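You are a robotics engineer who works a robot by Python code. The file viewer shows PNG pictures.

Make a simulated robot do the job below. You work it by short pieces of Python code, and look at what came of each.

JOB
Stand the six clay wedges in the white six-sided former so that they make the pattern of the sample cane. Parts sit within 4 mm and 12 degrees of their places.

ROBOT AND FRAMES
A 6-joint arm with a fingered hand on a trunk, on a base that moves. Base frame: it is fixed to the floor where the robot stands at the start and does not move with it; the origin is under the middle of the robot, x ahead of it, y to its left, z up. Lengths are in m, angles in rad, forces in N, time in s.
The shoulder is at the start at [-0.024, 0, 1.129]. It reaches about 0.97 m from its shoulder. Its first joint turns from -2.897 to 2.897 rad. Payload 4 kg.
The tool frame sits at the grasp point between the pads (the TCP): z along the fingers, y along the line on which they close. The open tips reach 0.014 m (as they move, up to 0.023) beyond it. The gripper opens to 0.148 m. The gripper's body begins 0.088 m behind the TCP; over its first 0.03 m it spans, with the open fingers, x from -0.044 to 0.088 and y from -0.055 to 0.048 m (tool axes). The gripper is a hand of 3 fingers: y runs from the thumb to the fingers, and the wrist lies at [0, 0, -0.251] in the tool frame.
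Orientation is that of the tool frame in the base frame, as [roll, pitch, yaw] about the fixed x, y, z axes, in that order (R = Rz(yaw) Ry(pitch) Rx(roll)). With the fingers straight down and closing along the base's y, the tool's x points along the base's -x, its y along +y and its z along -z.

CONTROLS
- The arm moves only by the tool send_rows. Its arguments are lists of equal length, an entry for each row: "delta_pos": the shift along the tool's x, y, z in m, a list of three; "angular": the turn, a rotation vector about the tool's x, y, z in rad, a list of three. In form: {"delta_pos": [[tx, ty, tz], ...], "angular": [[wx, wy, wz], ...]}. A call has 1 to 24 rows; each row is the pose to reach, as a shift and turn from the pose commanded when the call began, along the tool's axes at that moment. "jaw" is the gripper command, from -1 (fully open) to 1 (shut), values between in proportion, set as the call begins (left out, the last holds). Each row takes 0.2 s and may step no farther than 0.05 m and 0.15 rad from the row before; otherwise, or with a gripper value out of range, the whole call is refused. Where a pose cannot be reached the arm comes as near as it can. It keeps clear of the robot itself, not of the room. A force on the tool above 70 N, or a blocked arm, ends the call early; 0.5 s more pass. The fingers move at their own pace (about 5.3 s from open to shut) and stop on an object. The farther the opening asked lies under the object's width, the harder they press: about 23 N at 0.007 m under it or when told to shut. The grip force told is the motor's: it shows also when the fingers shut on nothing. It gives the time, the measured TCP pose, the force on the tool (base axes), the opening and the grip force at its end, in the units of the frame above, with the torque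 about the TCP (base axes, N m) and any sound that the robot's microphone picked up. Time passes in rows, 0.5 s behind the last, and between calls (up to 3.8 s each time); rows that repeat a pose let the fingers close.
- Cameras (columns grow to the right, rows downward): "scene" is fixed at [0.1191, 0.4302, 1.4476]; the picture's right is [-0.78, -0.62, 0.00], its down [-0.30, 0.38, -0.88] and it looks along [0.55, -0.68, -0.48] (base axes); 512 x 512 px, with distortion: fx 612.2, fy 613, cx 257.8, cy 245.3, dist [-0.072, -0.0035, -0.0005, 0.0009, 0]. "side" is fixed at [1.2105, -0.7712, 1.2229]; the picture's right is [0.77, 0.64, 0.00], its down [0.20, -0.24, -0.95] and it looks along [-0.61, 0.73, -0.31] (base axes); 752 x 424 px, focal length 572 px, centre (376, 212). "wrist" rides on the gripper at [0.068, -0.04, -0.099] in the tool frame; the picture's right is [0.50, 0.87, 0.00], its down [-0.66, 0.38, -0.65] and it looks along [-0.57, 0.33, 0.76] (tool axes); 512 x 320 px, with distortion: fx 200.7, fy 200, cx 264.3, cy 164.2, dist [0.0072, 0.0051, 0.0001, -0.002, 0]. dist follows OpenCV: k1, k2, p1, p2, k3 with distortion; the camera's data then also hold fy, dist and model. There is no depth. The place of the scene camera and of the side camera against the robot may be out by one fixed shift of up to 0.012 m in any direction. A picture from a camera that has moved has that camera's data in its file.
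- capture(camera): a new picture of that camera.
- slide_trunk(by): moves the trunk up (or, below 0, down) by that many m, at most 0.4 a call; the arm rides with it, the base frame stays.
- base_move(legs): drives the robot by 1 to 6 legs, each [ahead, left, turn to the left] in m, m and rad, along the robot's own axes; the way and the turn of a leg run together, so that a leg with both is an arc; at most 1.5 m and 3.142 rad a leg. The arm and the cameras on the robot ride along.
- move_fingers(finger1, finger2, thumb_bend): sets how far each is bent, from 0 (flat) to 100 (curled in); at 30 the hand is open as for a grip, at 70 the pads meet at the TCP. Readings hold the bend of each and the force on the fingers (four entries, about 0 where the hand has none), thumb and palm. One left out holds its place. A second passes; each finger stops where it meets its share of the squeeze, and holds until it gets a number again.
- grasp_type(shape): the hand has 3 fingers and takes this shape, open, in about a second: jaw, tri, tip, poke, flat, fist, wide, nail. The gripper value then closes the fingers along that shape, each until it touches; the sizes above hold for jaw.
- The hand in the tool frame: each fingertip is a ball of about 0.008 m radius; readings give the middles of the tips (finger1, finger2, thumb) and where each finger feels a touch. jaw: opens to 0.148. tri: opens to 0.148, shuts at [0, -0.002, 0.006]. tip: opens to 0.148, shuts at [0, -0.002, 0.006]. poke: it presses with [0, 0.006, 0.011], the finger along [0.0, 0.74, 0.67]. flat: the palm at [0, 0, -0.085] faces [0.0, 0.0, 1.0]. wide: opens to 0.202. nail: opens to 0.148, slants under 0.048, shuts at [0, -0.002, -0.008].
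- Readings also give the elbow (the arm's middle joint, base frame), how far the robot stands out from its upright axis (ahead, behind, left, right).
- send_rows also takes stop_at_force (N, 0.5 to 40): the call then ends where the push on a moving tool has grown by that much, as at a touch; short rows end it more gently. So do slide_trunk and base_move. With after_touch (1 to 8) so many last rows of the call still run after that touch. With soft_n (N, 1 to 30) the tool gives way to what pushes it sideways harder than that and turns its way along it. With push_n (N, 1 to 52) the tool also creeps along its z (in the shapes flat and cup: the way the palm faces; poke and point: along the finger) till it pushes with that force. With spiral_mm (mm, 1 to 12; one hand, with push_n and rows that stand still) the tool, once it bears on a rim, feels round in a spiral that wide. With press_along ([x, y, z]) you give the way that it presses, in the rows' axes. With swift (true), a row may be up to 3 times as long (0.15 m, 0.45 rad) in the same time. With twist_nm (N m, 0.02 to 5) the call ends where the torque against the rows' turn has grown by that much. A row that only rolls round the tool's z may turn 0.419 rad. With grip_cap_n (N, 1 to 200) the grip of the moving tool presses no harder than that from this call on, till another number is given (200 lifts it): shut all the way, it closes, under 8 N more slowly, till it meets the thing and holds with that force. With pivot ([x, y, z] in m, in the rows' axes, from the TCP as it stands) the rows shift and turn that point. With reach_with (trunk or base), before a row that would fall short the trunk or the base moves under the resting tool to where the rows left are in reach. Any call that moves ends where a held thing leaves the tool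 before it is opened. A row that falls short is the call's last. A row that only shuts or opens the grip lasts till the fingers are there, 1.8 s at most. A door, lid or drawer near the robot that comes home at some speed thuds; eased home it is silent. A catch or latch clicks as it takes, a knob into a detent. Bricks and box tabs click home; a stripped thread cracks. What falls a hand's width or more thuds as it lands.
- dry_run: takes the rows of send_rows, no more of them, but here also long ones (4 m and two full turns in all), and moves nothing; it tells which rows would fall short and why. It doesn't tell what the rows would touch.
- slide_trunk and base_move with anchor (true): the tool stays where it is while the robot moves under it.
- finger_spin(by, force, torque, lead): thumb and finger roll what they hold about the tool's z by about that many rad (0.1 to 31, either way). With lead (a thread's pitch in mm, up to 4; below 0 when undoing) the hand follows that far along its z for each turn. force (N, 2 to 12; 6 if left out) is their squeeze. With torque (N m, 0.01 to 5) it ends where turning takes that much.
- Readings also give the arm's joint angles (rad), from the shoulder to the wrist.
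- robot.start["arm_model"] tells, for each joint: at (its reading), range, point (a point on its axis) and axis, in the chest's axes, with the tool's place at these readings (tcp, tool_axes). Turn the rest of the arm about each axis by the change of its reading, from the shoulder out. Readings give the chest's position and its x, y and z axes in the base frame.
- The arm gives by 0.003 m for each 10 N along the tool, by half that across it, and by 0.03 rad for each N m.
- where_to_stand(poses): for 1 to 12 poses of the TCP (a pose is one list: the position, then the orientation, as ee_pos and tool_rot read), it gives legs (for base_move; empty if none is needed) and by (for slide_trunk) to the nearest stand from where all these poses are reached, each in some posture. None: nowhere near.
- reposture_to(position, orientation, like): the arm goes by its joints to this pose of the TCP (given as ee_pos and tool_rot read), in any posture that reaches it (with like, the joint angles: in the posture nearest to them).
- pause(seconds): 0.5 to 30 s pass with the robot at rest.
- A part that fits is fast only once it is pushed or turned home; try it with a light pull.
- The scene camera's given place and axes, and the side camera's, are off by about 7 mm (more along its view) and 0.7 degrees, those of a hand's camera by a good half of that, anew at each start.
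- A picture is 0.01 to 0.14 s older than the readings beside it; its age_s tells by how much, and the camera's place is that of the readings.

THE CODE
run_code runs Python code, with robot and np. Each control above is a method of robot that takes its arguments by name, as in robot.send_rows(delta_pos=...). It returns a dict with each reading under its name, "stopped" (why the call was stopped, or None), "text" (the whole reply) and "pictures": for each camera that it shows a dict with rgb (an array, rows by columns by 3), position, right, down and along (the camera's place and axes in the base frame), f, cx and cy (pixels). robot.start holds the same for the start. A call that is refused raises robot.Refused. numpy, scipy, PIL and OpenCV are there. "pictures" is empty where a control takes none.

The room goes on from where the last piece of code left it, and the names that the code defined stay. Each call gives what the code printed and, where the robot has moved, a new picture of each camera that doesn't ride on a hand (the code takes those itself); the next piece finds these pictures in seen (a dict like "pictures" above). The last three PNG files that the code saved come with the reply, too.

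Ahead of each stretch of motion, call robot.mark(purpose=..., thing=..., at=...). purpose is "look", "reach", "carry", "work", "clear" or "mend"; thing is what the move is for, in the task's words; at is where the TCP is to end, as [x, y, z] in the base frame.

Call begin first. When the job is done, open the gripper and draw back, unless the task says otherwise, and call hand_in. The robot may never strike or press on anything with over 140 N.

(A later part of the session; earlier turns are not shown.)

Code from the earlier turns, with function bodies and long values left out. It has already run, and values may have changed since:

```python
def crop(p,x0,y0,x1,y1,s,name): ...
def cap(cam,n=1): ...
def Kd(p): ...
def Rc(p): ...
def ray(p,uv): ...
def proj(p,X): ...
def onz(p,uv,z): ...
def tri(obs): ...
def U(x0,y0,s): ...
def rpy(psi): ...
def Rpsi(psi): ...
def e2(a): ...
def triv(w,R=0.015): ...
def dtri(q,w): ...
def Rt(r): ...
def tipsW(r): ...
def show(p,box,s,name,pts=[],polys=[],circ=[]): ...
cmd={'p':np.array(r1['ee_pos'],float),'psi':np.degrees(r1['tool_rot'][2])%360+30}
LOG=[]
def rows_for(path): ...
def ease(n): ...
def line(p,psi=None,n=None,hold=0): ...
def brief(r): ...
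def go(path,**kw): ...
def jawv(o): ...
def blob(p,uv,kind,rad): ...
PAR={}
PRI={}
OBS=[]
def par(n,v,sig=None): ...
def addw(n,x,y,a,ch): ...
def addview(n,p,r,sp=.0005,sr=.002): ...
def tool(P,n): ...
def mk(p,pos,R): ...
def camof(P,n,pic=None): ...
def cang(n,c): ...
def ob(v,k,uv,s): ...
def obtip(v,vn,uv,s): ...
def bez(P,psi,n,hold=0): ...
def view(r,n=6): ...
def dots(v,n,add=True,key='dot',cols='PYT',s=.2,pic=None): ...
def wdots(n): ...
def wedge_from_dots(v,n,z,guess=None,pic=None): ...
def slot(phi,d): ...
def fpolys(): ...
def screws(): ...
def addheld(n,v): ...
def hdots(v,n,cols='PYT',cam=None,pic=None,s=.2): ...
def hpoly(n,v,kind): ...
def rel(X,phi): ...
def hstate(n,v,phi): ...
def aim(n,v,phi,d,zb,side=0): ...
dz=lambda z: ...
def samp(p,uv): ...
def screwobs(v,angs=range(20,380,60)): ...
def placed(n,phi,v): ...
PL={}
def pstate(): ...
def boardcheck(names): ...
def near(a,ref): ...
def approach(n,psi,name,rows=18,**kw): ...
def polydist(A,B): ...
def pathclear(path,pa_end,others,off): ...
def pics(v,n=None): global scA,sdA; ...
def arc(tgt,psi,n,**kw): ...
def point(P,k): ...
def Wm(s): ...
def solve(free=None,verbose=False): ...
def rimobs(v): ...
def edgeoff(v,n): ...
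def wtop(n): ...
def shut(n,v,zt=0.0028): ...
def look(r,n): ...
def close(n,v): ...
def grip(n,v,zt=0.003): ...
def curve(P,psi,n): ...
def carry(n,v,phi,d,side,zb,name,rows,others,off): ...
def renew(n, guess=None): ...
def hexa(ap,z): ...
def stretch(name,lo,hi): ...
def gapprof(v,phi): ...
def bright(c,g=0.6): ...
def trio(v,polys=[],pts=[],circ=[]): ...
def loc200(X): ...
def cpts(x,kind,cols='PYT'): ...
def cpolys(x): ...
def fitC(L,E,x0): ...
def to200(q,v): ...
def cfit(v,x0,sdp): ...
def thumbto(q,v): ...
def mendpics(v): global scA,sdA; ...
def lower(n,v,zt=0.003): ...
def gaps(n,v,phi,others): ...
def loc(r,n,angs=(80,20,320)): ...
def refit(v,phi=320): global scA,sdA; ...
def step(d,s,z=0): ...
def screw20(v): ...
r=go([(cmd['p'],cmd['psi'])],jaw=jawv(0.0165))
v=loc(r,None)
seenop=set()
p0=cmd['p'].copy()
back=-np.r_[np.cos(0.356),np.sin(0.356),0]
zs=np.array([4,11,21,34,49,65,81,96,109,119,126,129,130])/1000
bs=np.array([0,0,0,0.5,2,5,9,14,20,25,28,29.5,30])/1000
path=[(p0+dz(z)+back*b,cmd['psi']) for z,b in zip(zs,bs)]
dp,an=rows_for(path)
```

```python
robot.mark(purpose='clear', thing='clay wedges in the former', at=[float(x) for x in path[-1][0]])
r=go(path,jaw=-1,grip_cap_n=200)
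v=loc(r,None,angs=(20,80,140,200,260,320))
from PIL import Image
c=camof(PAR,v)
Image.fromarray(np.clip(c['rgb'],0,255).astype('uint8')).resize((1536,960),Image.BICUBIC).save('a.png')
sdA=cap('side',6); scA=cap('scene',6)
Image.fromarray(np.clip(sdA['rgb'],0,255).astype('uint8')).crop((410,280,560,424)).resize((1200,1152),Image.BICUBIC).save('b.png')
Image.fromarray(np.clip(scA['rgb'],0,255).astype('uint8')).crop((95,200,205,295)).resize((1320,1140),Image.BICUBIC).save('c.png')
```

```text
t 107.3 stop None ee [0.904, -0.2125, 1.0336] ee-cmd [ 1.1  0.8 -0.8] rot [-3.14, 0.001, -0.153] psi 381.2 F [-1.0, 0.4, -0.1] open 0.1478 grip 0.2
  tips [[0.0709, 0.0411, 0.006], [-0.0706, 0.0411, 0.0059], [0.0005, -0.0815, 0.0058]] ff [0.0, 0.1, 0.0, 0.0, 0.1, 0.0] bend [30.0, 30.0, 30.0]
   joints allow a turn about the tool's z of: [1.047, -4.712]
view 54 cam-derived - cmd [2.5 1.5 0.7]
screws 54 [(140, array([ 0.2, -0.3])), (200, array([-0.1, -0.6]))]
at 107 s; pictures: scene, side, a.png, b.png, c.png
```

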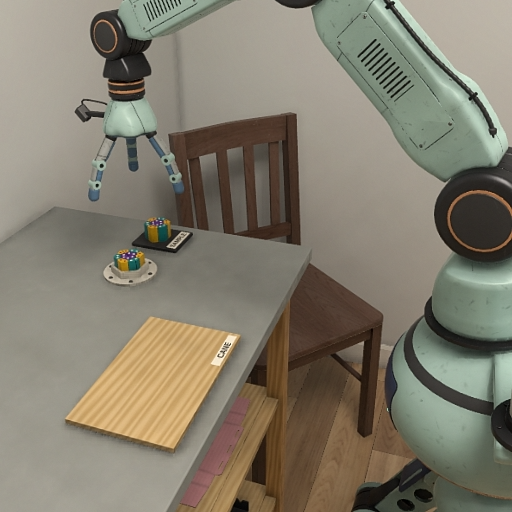

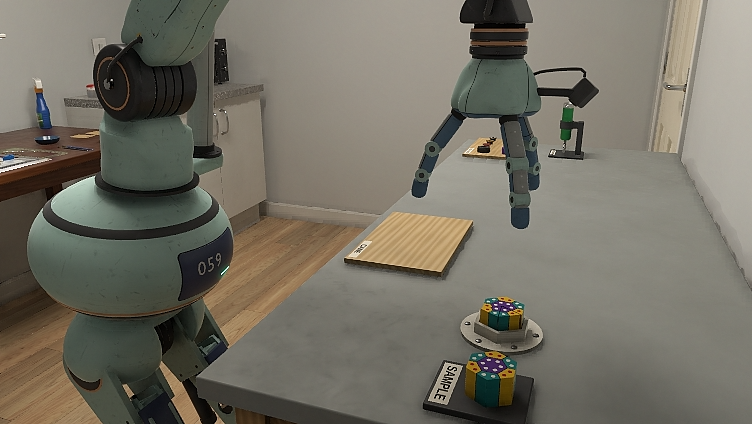

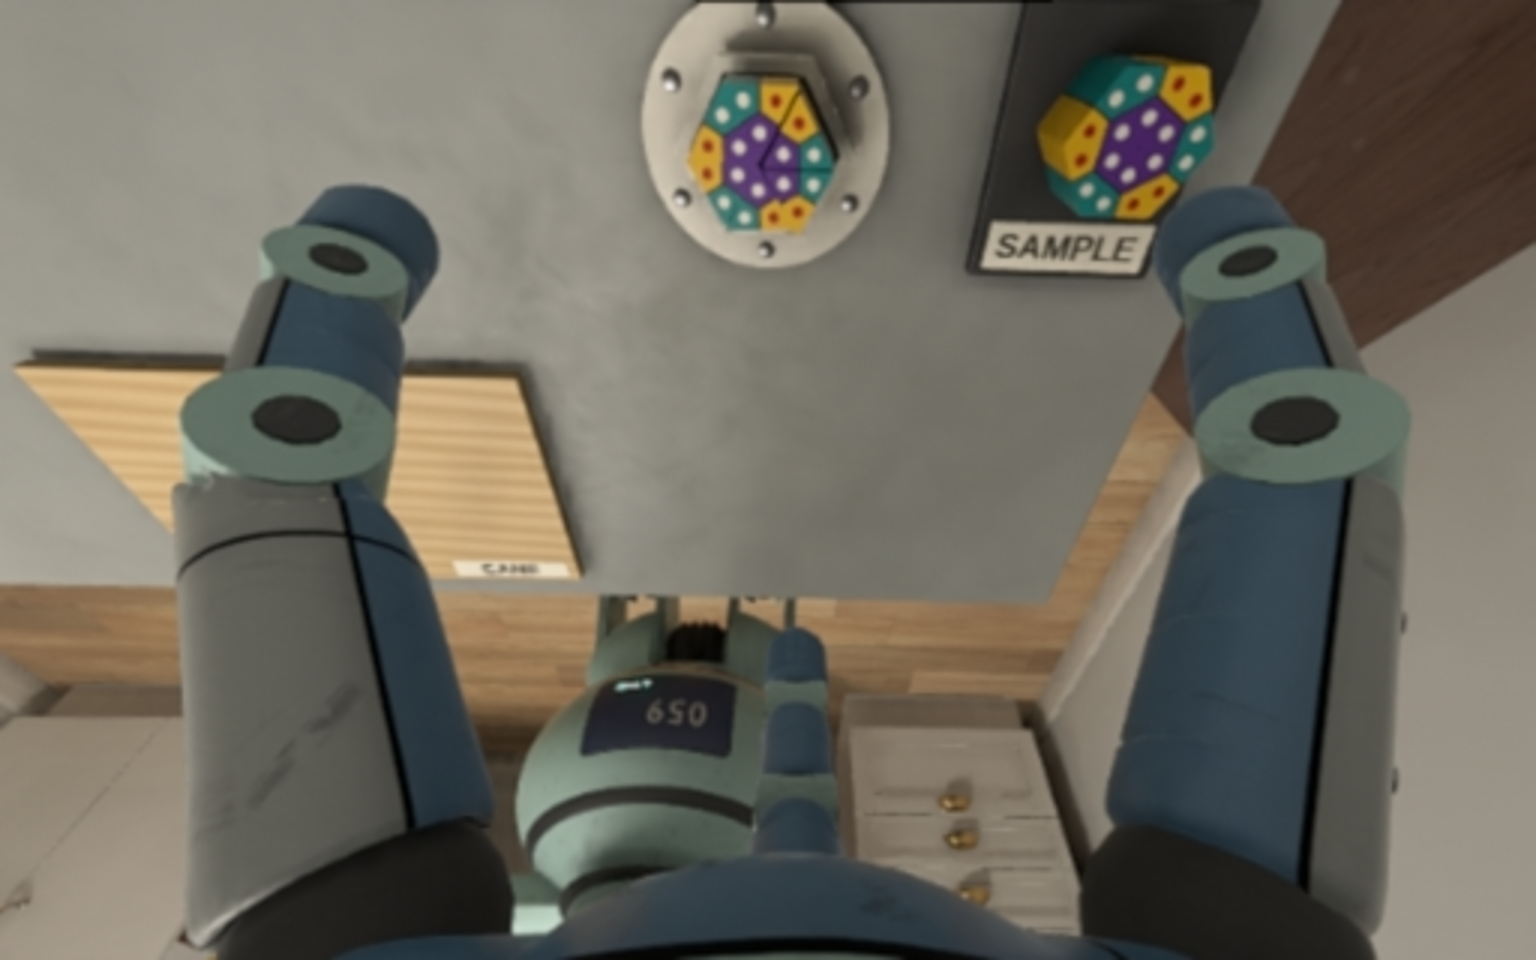

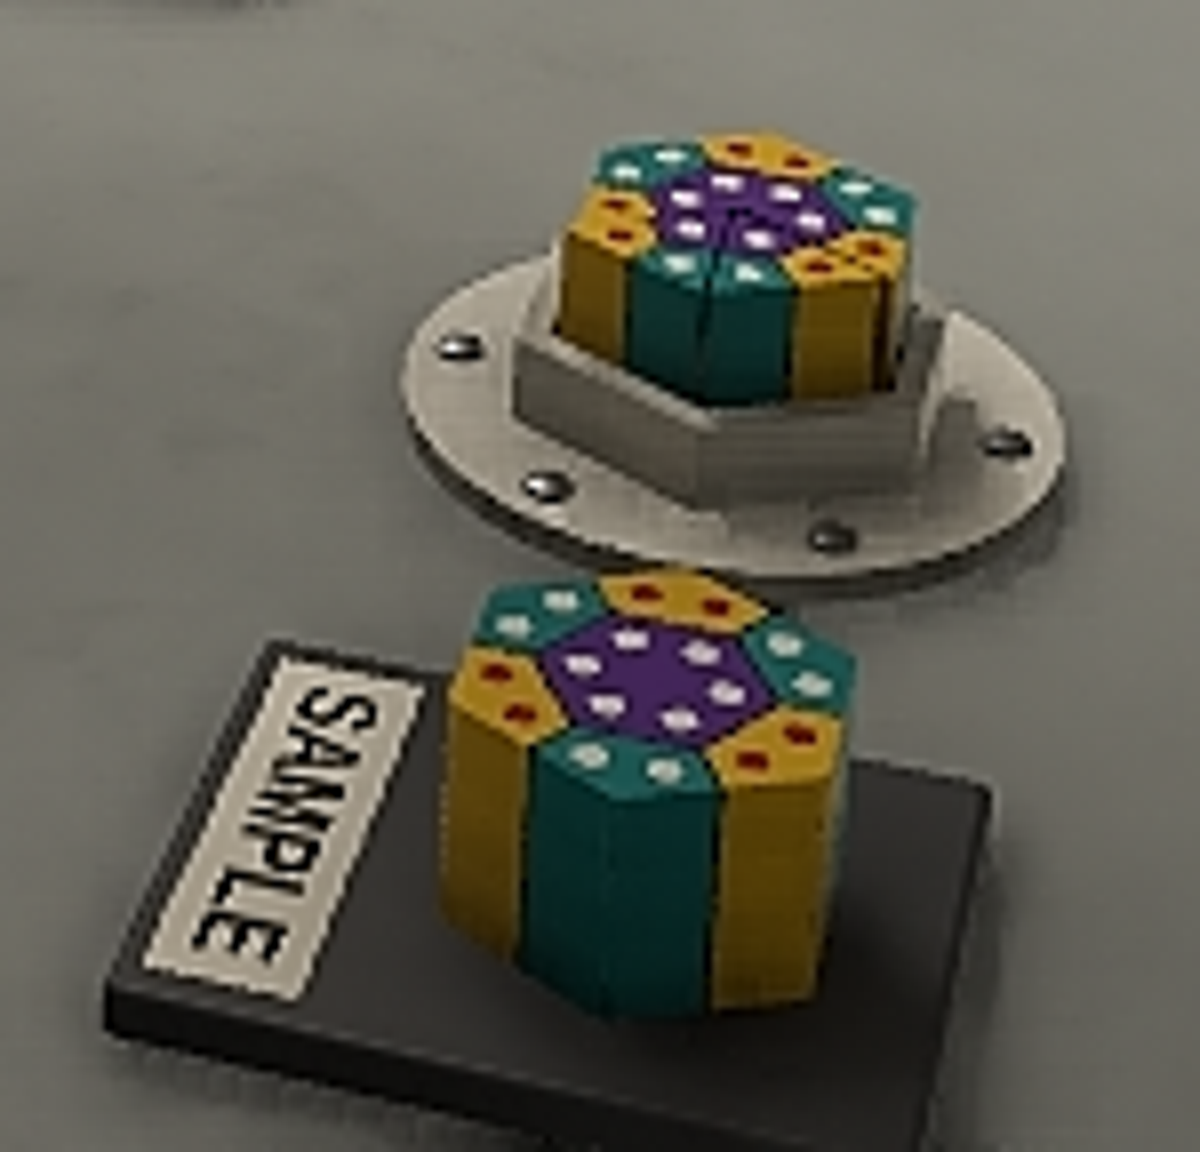

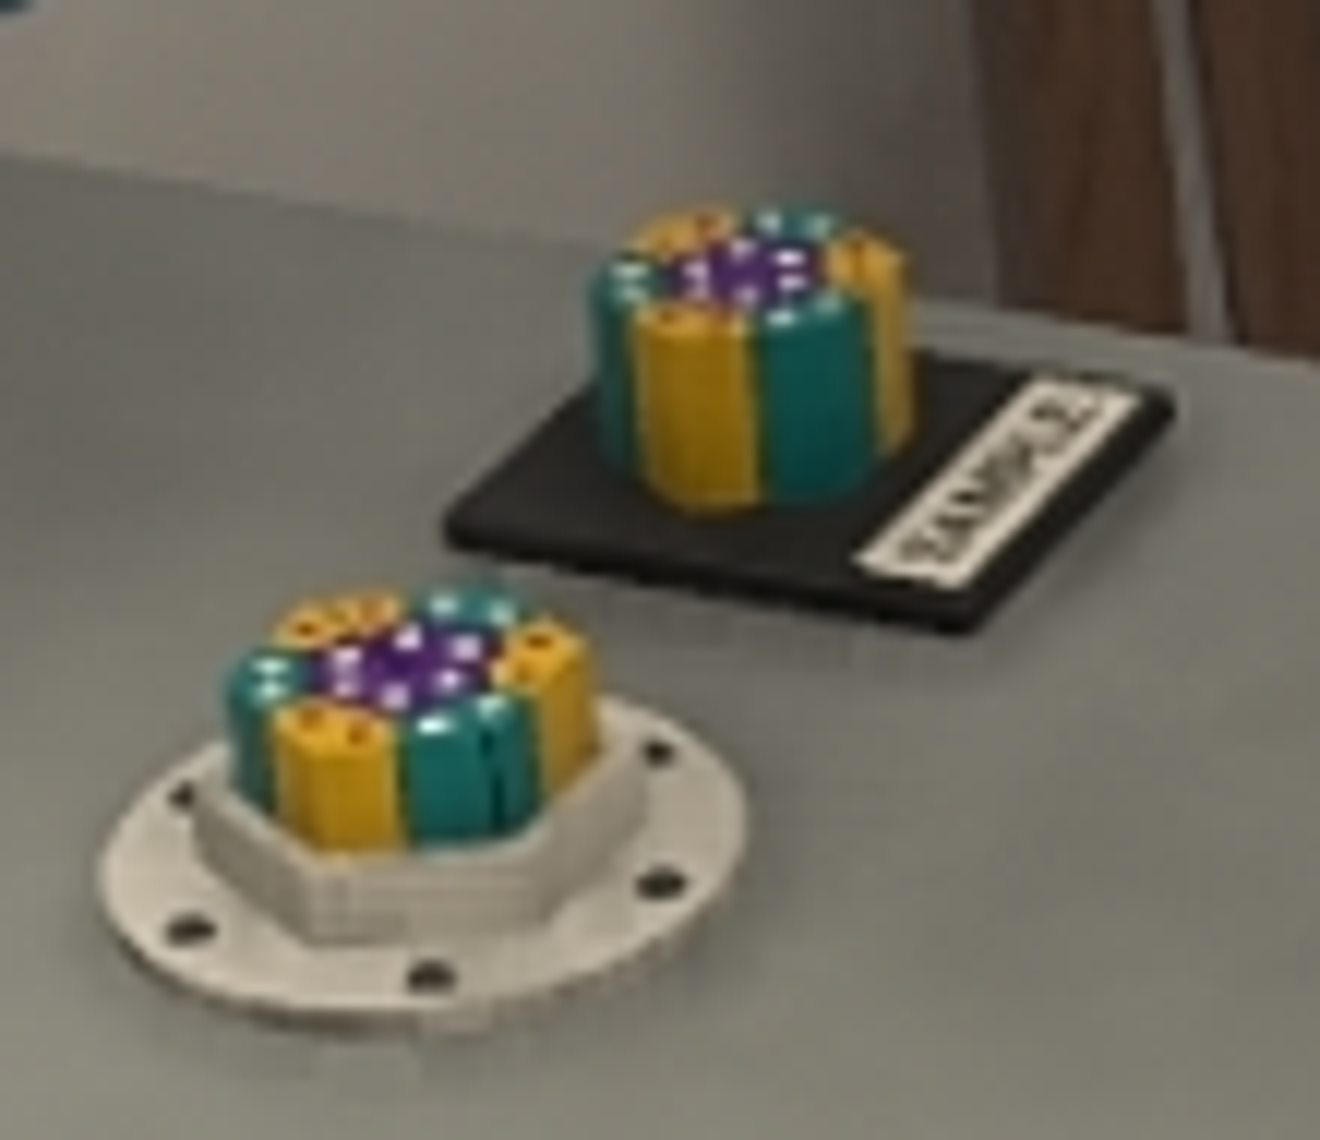

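```python
for n in list(PL):
    renew(n); dots(v,n); dots('sd',n,pic=sdA,s=.3)
print(PRI['wDp'])
solve(['w'+n for n in PL]+['v'+v]); pstate()
# independent triangulation of each dot (height and tilt)
from scipy.optimize import least_squares
cw=camof(PAR,v); cs=camof(PAR,'sd',sdA)
for n,phi in PL.items():
    X=[]
    for col in 'PYT':
        k=('dot',n,col)
        ow=[o for o in OBS if o[0]==v and o[1]==k][-1][2]; os_=[o for o in OBS if o[0]=='sd' and o[1]==k][-1][2]
        s_=least_squares(lambda x:np.r_[proj(cw,x)[0]-ow,proj(cs,x)[0]-os_],point(PAR,k)); X.append(s_.x)
    X=np.array(X); print(n,rel(X.mean(0),phi),'dot heights over rim',((X[:,2]-PAR['fm'][5])*1000).round(1))
```

```text
54 Ap [('P', array([ 0.2, -0.5])), ('Y', array([ 0.1, -0.4])), ('T', array([ 0.1, -0.4]))]
sd Ap [('P', array([ 0.2, -0. ])), ('Y', array([0.1, 0. ])), ('T', array([0.1, 0. ]))]
54 Bp [('P', array([-0.8, -0.4])), ('Y', array([-0.6, -0.3])), ('T', array([-0.7, -0.4]))]
sd Bp [('P', array([ 0.4, -0.4])), ('Y', array([ 0.5, -0.3])), ('T', array([ 0.2, -0.2]))]
54 Fp [('P', array([ 0.3, -0.1])), ('Y', array([ 0.3, -0.2])), ('T', array([ 0.5, -0.2]))]
sd Fp [('P', array([-0.2,  0. ])), ('Y', array([-0.1, -0.1])), ('T', array([-0.1,  0.1]))]
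54 Ep [('P', array([-0.4,  0.6])), ('Y', array([-0.4,  0.4])), ('T', array([-0.2,  0.5]))]
sd Ep [('P', array([-0.4, -0.4])), ('Y', array([-0.3, -0.3])), ('T', array([-0.4, -0.3]))]
54 Cp [('P', array([-0.3, -0.2])), ('Y', array([-0.2, -0.3])), ('T', array([-0.2, -0.1]))]
sd Cp [('P', array([-0.2, -0.2])), ('Y', array([ 0. , -0.2])), ('T', array([-0.2, -0.3]))]
54 Dp [('P', array([ 0.2, -0.3])), ('Y', array([ 0.3, -0.2])), ('T', array([ 0.1, -0. ]))]
sd Dp [('P', array([-0. ,  0.1])), ('Y', array([-0.2,  0.2])), ('T', array([-0.2,  0. ]))]
(array([  0.9329,  -0.203 , 139.5629,   0.887 ]), array([  1.    ,   1.    , 100.    ,   0.0003]))
Ap 260 [ 1.6 -1.3 17.9] turn 0.2
Bp 20 [ 1.8  0.6 17.9] turn 0.2
Fp 140 [ 1.  -1.4 18.1] turn 0.2
Ep 80 [ 1.2 -0.7 18. ] turn -0.2
Cp 200 [ 0.1 -1.3 18. ] turn 1.7
Dp 320 [ 0.2 -0.5 17.9] turn 0.8
Ap [ 1.6 -1.3 17.9] dot heights over rim [18.  17.9 17.9]
Bp [ 1.8  0.6 18. ] dot heights over rim [18.  18.  17.9]
Fp [ 1.  -1.4 18.1] dot heights over rim [18.  18.2 18. ]
Ep [ 1.2 -0.8 18. ] dot heights over rim [18.1 17.9 18. ]
Cp [ 0.1 -1.3 18. ] dot heights over rim [17.9 18.  18. ]
Dp [ 0.2 -0.5 17.9] dot heights over rim [18.  17.8 18. ]
at 107 s; pictures: none, as the robot has not moved
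```

Request:
hand_in()

```text
Handed in.
```

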